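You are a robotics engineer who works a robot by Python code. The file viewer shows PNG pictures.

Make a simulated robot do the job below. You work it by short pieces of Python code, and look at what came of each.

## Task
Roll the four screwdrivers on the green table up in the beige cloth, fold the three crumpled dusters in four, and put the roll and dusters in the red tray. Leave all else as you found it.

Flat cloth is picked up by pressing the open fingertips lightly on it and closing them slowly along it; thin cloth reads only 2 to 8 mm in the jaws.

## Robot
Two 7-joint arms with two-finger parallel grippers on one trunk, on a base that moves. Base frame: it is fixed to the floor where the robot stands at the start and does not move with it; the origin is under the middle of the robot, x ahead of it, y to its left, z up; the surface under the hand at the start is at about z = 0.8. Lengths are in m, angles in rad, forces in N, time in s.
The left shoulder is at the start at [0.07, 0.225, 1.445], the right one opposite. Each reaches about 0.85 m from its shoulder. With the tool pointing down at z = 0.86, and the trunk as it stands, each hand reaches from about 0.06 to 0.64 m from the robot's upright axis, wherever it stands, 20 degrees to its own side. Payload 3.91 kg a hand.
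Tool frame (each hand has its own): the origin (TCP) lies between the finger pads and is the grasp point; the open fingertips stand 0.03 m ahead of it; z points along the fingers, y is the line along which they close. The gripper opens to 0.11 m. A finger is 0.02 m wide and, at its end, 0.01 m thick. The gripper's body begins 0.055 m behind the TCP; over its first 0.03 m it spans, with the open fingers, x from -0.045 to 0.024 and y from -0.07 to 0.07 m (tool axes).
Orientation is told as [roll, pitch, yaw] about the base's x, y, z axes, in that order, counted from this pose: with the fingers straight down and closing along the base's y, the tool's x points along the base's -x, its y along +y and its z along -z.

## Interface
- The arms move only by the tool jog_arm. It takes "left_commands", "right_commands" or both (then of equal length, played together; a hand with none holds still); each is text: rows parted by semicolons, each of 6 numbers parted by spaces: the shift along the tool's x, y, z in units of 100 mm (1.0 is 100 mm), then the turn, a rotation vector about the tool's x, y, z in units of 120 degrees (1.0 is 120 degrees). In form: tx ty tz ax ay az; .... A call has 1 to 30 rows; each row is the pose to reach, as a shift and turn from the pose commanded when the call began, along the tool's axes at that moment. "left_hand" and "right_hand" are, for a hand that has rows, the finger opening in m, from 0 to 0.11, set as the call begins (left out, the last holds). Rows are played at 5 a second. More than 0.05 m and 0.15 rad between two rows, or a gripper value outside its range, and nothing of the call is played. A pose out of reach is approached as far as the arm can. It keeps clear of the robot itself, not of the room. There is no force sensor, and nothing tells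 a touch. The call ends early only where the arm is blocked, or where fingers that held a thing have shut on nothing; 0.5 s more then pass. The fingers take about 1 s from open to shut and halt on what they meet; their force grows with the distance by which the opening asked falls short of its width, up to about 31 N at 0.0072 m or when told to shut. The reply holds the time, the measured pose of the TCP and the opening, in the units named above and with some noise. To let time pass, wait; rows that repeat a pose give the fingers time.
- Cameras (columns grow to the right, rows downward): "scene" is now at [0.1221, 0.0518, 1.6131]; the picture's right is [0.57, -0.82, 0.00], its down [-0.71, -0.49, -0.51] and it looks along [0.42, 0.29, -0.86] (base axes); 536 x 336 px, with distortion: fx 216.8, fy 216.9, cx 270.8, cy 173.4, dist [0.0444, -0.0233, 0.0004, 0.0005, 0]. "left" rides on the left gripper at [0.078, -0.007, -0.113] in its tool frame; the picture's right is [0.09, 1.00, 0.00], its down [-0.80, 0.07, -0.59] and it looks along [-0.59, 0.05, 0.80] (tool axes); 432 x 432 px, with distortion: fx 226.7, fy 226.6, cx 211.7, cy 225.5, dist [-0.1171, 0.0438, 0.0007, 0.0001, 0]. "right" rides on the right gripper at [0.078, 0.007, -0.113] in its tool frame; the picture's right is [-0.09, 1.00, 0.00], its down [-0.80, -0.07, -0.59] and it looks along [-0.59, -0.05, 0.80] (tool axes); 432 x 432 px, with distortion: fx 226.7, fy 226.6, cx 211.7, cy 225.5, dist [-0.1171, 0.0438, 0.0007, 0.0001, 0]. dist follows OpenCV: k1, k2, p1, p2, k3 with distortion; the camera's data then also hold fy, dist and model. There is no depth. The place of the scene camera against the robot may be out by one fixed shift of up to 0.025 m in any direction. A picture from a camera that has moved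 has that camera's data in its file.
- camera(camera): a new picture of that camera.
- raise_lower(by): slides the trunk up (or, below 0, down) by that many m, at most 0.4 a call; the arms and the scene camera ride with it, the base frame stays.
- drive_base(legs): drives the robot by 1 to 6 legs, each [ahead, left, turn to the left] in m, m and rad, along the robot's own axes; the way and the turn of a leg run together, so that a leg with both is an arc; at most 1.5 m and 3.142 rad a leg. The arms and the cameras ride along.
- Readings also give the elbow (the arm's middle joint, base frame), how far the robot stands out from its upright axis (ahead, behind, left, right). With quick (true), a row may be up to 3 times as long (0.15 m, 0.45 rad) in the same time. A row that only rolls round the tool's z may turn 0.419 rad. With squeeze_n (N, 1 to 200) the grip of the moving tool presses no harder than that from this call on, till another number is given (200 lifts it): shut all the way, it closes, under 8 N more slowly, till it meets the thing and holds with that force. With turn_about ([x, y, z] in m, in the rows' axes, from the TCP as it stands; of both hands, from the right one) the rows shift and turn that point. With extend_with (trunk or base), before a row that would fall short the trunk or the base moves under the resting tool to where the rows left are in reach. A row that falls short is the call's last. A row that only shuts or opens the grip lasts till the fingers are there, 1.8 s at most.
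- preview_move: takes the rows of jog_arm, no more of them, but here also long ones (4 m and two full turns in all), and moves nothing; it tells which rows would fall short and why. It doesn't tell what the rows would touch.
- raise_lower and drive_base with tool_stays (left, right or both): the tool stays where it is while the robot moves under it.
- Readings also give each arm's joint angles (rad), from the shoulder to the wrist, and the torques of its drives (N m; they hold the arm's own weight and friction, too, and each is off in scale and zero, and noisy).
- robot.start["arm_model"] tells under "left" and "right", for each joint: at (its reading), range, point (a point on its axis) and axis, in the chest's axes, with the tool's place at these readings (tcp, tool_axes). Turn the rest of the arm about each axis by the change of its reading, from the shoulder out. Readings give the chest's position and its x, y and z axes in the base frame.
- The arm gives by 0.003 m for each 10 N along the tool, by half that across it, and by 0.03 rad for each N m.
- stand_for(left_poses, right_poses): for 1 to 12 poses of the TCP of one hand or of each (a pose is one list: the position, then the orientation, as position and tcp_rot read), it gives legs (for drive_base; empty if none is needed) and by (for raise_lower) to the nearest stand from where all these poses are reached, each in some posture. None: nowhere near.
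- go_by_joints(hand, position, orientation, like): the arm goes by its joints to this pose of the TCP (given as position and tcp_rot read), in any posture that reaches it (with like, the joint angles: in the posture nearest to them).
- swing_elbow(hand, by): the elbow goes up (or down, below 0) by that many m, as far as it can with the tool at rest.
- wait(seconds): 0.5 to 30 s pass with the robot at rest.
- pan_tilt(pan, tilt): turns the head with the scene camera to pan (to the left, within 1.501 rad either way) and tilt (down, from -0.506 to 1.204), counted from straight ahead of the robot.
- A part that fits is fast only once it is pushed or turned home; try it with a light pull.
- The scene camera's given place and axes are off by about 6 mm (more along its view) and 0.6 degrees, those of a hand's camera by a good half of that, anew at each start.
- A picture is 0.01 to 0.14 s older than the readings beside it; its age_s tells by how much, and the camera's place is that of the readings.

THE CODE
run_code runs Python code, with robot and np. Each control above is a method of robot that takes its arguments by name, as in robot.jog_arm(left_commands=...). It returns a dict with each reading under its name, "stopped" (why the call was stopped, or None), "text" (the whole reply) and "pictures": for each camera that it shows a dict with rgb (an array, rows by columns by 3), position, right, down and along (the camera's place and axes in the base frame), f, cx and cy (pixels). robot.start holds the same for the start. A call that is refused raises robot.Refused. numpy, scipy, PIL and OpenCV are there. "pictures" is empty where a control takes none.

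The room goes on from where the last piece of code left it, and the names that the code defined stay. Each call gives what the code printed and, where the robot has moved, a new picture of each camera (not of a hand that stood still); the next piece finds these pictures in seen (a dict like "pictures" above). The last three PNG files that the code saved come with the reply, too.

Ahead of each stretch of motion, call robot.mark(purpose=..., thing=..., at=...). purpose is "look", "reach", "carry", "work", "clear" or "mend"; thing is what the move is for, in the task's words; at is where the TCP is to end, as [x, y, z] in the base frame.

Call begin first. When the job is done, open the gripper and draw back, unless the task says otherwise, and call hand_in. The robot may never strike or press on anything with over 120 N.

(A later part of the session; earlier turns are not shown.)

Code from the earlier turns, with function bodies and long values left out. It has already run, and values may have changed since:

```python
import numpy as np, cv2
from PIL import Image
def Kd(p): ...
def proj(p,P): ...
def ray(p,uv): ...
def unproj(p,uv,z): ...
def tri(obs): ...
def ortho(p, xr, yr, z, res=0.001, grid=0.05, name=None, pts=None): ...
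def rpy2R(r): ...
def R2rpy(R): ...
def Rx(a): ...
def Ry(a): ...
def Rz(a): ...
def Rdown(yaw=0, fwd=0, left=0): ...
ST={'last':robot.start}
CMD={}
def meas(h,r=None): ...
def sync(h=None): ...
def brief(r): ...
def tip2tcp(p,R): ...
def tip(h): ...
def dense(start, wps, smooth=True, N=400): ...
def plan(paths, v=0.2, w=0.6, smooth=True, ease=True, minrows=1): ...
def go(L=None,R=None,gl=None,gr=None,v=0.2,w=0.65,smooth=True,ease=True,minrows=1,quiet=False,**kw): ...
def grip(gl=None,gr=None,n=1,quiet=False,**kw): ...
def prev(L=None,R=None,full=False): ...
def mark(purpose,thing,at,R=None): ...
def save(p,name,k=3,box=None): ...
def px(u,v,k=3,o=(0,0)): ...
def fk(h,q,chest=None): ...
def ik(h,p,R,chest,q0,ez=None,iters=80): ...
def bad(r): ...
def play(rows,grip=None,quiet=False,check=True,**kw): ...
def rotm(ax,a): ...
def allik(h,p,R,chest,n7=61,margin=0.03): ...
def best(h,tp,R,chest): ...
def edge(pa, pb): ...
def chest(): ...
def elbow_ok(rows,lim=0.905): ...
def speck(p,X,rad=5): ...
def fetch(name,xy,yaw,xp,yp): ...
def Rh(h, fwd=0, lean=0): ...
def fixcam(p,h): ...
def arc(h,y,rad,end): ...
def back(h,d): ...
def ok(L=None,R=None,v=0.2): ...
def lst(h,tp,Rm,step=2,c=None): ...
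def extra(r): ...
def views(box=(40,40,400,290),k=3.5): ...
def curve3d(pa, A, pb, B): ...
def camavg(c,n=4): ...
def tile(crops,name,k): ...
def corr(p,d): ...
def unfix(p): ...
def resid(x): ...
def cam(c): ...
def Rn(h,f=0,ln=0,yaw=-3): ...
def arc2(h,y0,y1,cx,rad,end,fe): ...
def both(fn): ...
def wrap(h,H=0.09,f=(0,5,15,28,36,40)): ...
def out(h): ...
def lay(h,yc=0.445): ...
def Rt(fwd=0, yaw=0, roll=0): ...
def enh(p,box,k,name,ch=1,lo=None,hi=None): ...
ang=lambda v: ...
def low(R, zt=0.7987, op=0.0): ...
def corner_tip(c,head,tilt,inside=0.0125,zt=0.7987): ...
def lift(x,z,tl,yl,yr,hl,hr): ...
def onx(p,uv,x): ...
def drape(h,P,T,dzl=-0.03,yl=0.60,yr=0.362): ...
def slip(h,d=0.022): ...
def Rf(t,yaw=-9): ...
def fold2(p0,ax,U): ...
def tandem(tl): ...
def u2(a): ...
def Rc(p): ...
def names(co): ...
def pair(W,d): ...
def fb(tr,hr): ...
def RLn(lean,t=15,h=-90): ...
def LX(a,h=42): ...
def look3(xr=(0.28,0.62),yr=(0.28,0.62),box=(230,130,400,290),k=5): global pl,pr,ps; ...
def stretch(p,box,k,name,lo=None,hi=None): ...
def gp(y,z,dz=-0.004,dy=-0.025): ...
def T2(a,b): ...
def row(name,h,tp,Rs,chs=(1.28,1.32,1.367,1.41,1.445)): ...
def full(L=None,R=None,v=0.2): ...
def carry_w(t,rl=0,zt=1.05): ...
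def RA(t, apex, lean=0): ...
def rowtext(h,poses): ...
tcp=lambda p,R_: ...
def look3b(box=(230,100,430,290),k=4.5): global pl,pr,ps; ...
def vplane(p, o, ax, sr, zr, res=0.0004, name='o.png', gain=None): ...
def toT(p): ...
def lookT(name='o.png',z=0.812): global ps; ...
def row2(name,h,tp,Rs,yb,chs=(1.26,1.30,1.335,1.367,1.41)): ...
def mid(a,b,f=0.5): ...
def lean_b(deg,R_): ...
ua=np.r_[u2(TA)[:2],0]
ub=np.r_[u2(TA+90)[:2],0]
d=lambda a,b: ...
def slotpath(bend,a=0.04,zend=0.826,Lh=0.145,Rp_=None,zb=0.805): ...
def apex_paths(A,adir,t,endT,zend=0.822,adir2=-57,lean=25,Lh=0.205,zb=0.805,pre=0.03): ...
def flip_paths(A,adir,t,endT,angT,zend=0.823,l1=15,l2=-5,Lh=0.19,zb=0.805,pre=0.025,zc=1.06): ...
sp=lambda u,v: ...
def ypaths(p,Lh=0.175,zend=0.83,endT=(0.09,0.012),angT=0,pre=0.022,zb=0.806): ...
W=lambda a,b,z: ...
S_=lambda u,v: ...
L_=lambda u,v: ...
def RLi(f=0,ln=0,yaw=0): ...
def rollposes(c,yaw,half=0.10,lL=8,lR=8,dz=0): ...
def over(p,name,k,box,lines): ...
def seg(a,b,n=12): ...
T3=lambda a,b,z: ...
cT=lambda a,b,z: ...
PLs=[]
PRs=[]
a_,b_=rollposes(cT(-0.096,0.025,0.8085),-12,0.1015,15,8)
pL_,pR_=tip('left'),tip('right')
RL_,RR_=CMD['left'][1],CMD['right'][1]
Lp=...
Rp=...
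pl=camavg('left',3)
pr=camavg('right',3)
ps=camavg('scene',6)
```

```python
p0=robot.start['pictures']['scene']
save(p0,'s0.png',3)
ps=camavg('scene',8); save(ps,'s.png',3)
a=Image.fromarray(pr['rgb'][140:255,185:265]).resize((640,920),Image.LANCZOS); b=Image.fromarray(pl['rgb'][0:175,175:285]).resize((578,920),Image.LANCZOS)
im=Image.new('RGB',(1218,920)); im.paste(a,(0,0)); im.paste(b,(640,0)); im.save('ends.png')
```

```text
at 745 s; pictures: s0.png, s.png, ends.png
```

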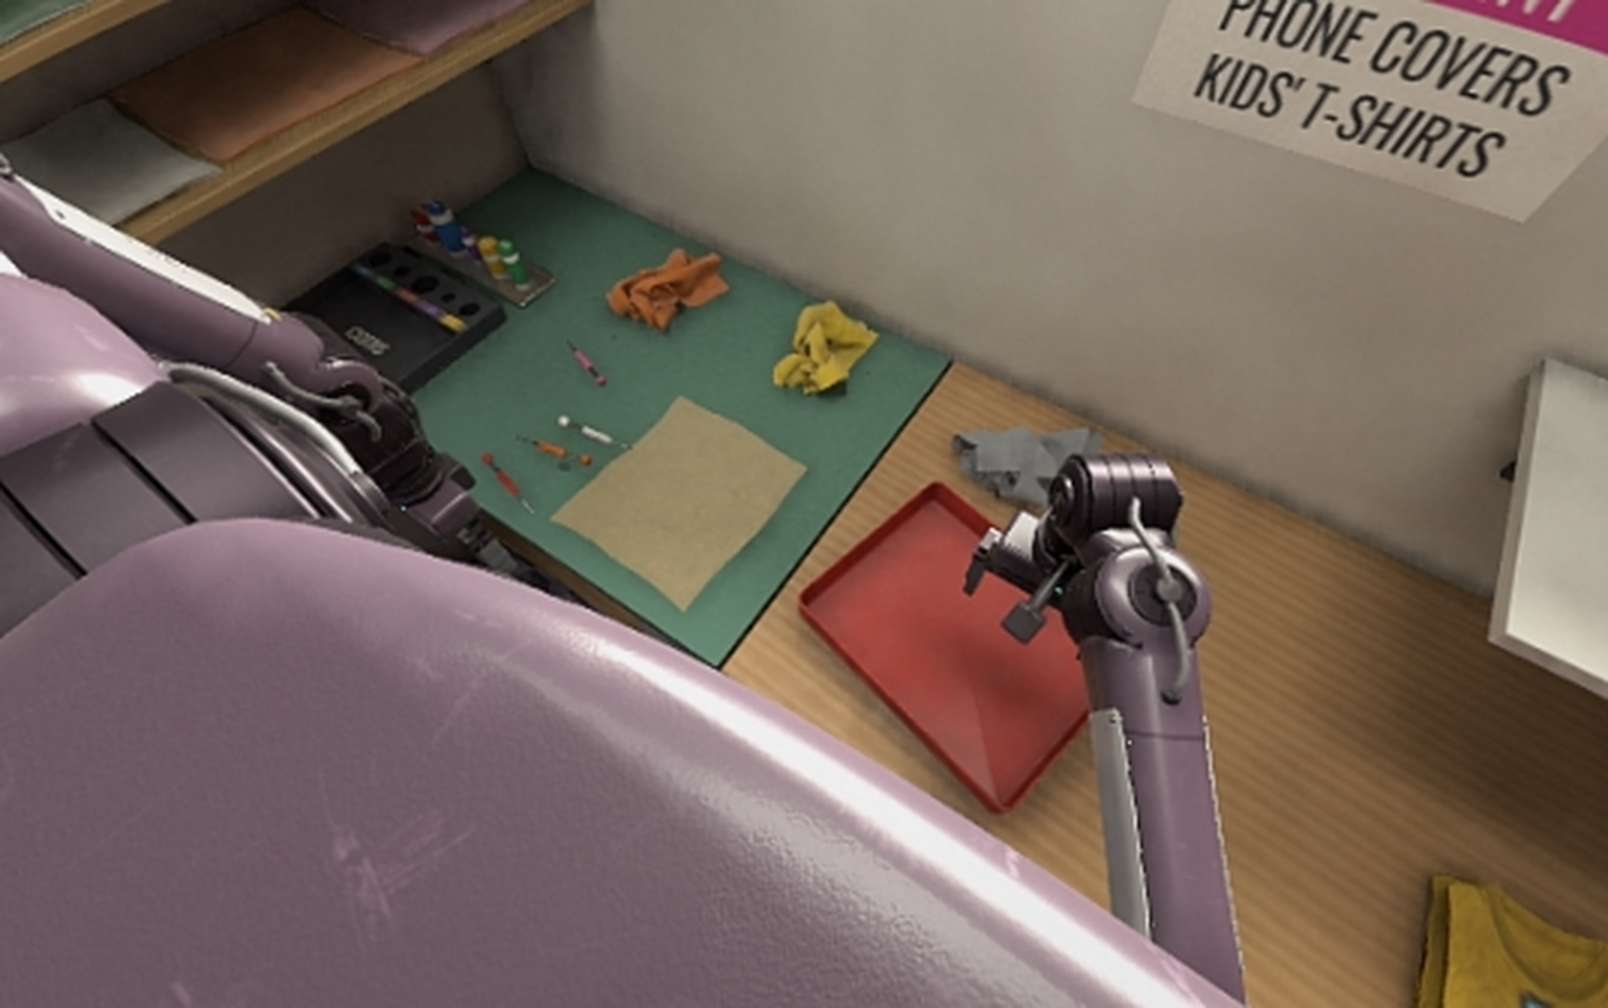

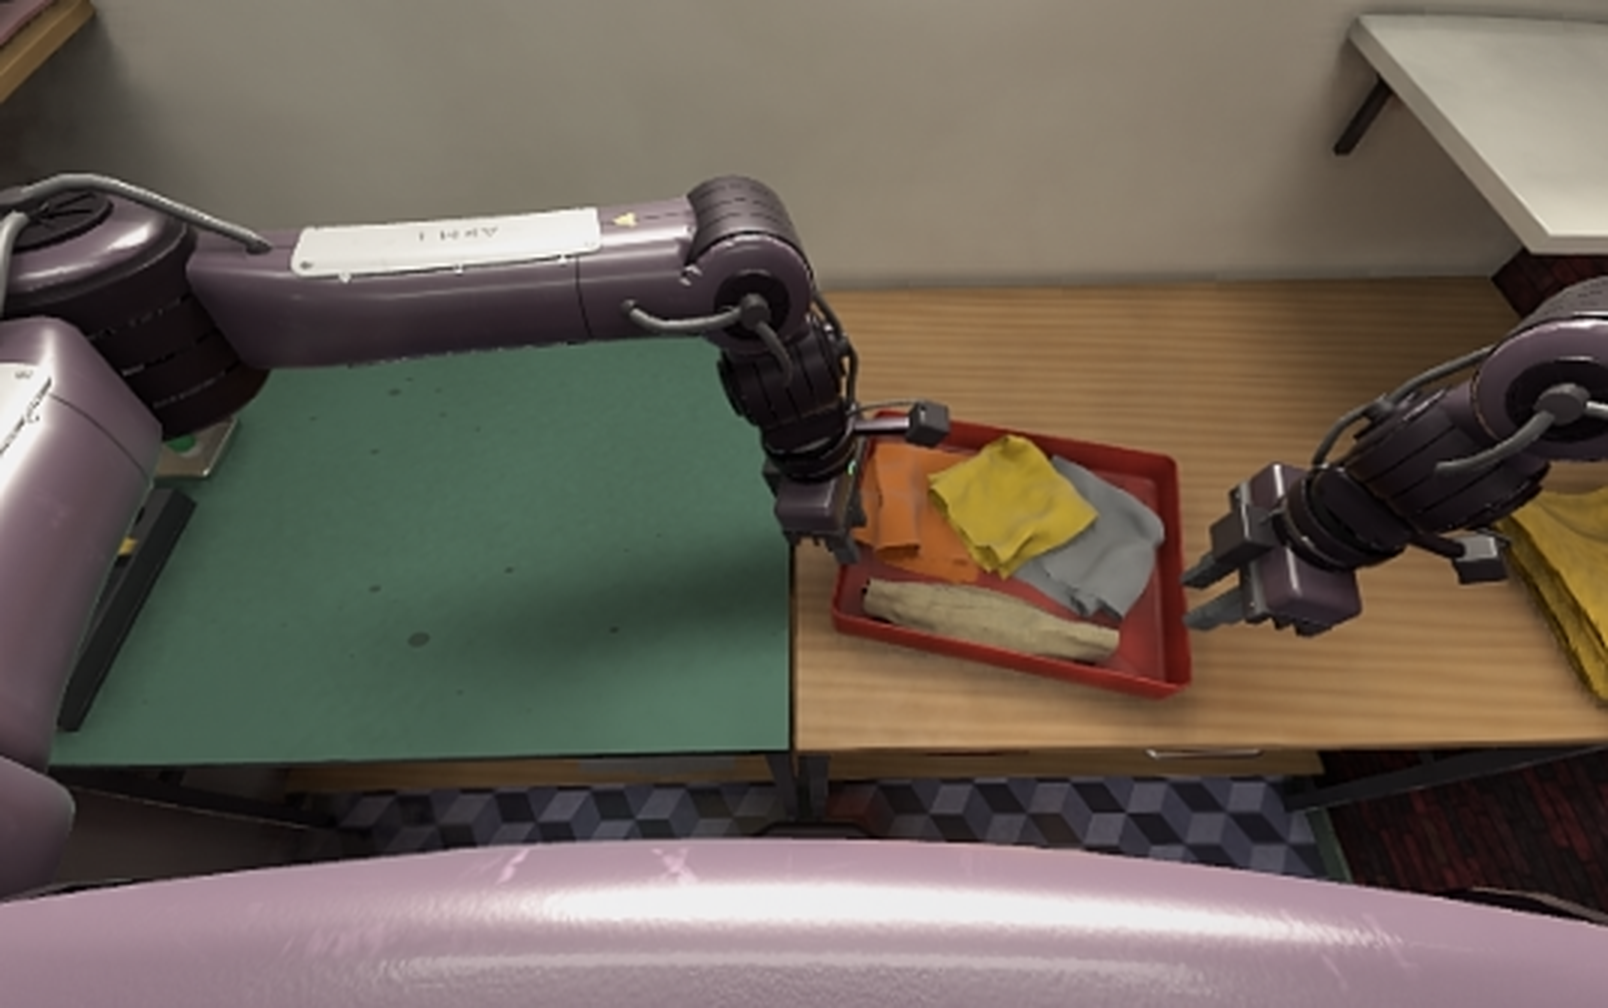

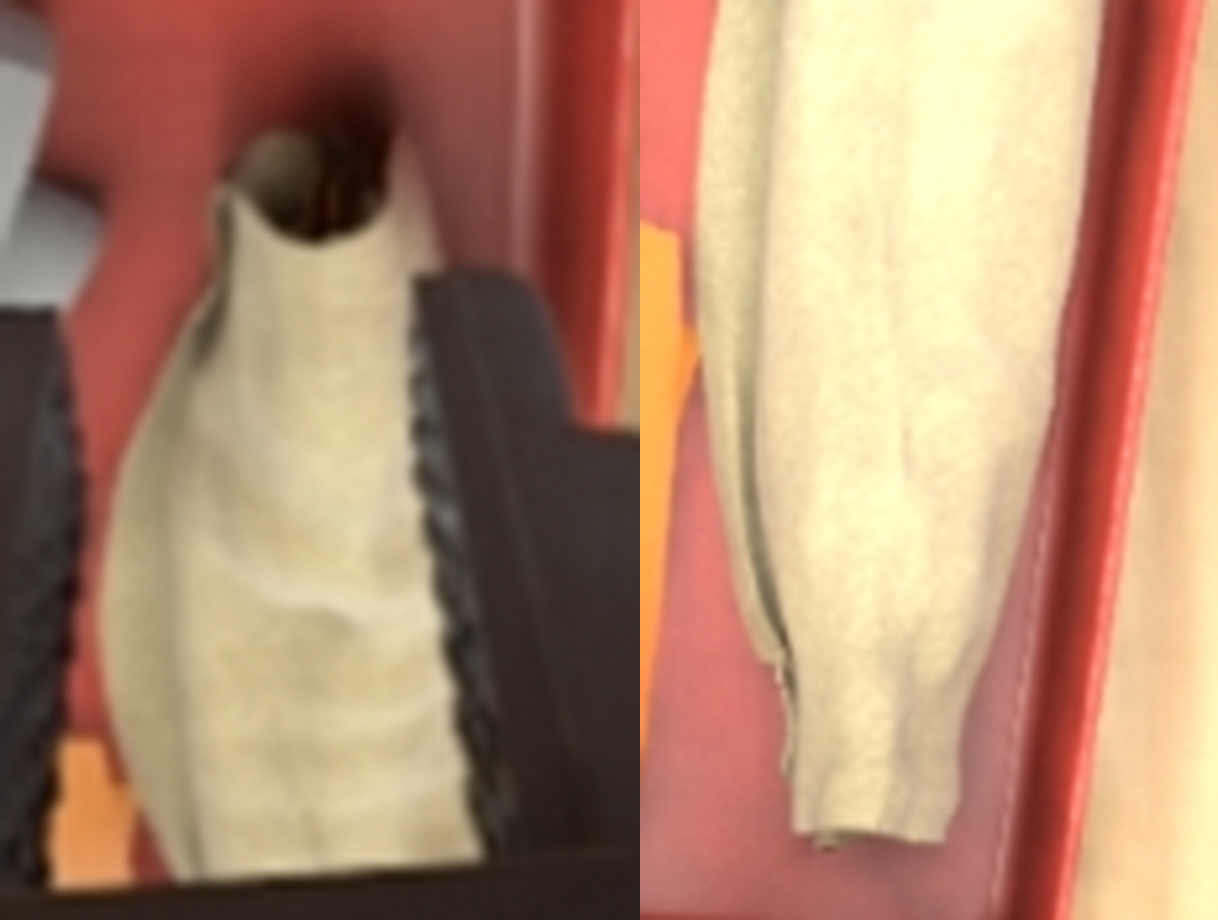

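```python
ortho(p0,(0.2,0.95),(-0.65,1.2),0.83,0.00125,0.1,'a.png'); ortho(ps,(0.2,0.95),(-0.65,1.2),0.83,0.00125,0.1,'b.png')
A=Image.open('a.png');B=Image.open('b.png'); im=Image.new('RGB',(A.width,A.height*2)); im.paste(A,(0,0)); im.paste(B,(0,A.height)); im.save('cmp.png')
for nm,p,pts in [('start',p0,[(935,483),(799,602),(1003,810)]),('now',ps,[(880,410),(832,612),(1190,688)])]:
    print(nm,[np.round(unproj(p,px(u,v,3),0.85)[0],3) for u,v in pts])
import os; os.remove('a.png'); os.remove('b.png')
```

```text
start [array([0.639, 0.202, 0.85 ]), array([0.382, 0.254, 0.85 ]), array([ 0.312, -0.064,  0.85 ])]
now [array([0.644, 0.197, 0.85 ]), array([0.386, 0.258, 0.85 ]), array([ 0.312, -0.071,  0.85 ])]
at 745 s; pictures: cmp.png
```

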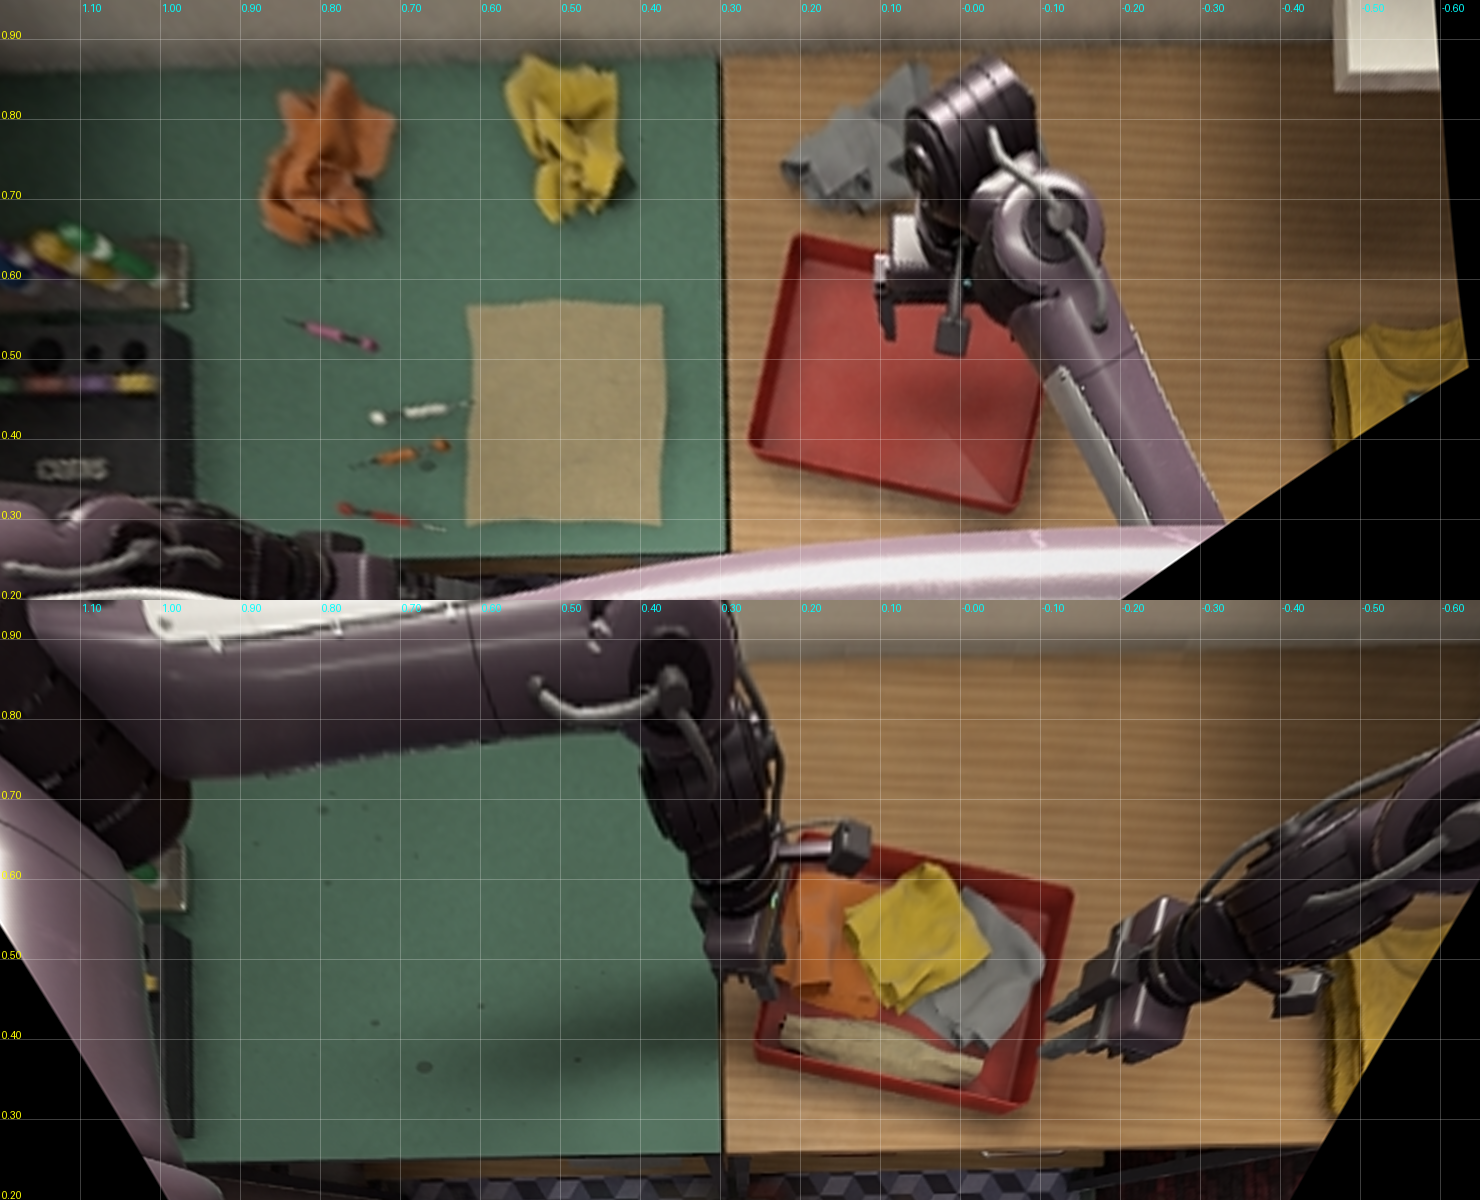

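```python
Lp=[(np.array([0.40,0.36,0.975]),RLi(0,22,-10))]; Rp=[(np.array([0.36,-0.14,0.975]),Rn('right',0,12,-12))]
print(full(Lp,Rp))
mark('clear','red tray with the roll and dusters',Lp[0][0],Lp[0][1])
r=go(L=Lp,R=Rp,gl=0.09,gr=0.09,v=0.15)
ps=camavg('scene',8); save(ps,'s.png',7,(265,125,415,245)); lookT(z=0.82)
```

```text
OK
t 746.4 stopped: None
  left [0.4024, 0.3698, 1.003] [-0.1, 21.7, 80.0] open 0.0897 err mm [0.4, -1.3, 0.2] elbow [0.277, 0.719, 1.261] q [1.442, 0.871, -1.543, 2.035, -1.225, 0.099, -2.154]
  right [0.3594, -0.1465, 1.0037] [0.2, -12.0, 78.0] open 0.0904 err mm [0.7, -0.4, -0.6] elbow [0.063, -0.248, 1.281] q [1.756, 1.663, -1.817, 1.941, -1.422, 0.147, 0.492]
at 746 s; pictures: scene, right, left, s.png, o.png
```

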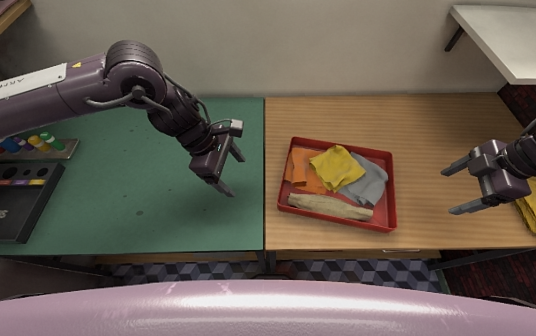

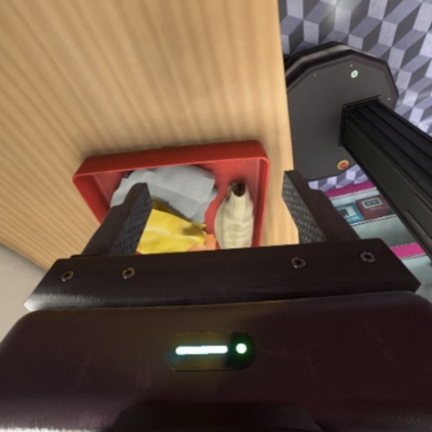

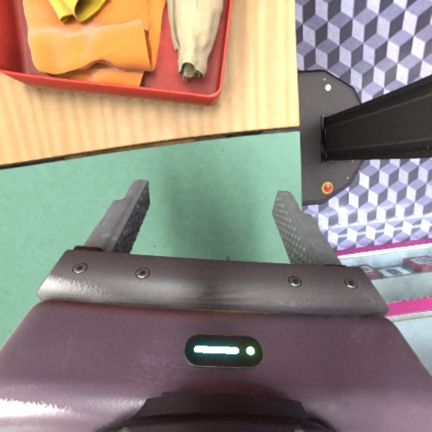

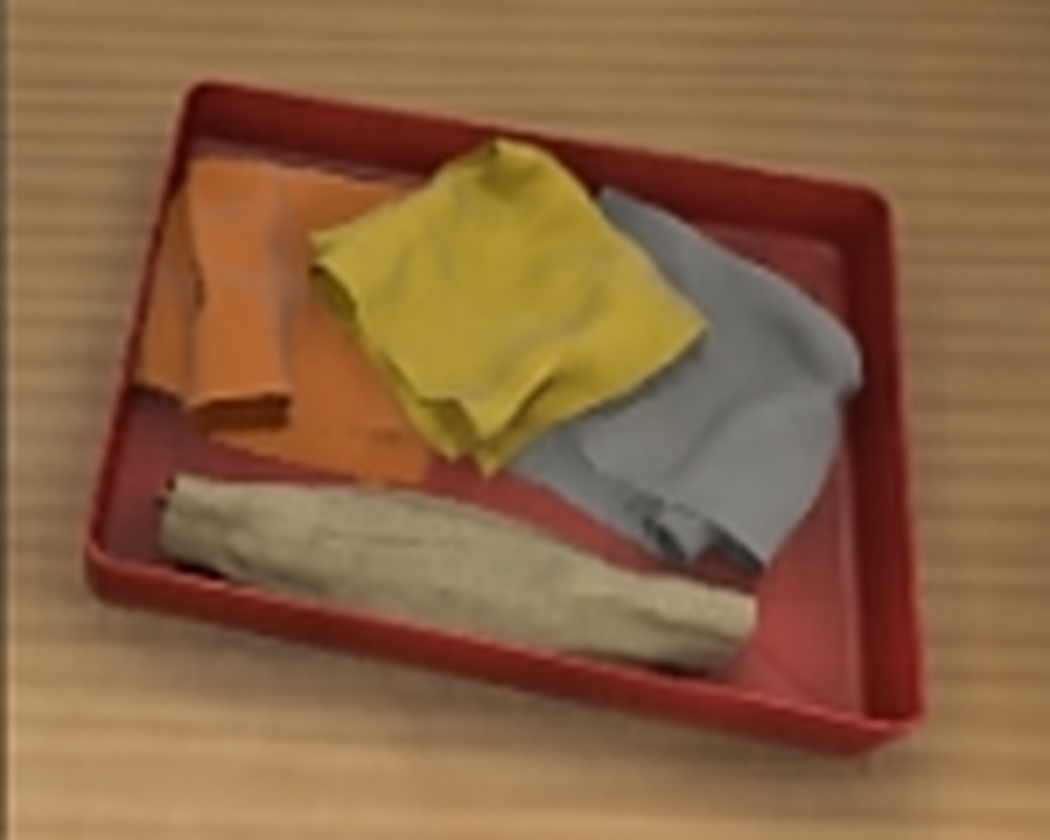

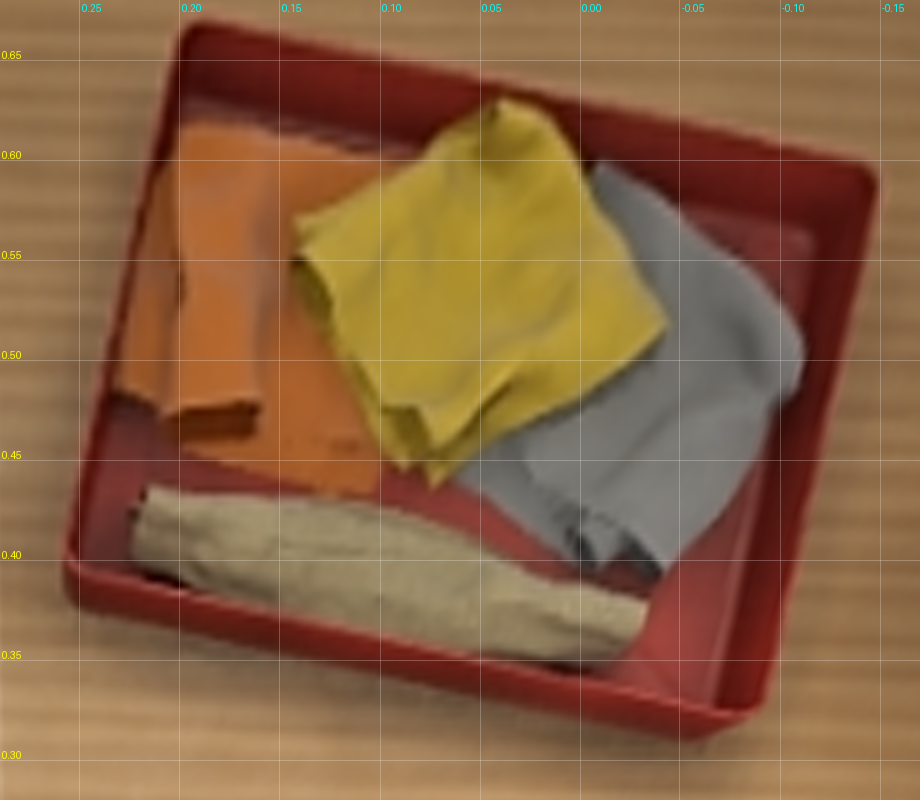

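Request:
hand_in()

```text
Handed in.
```

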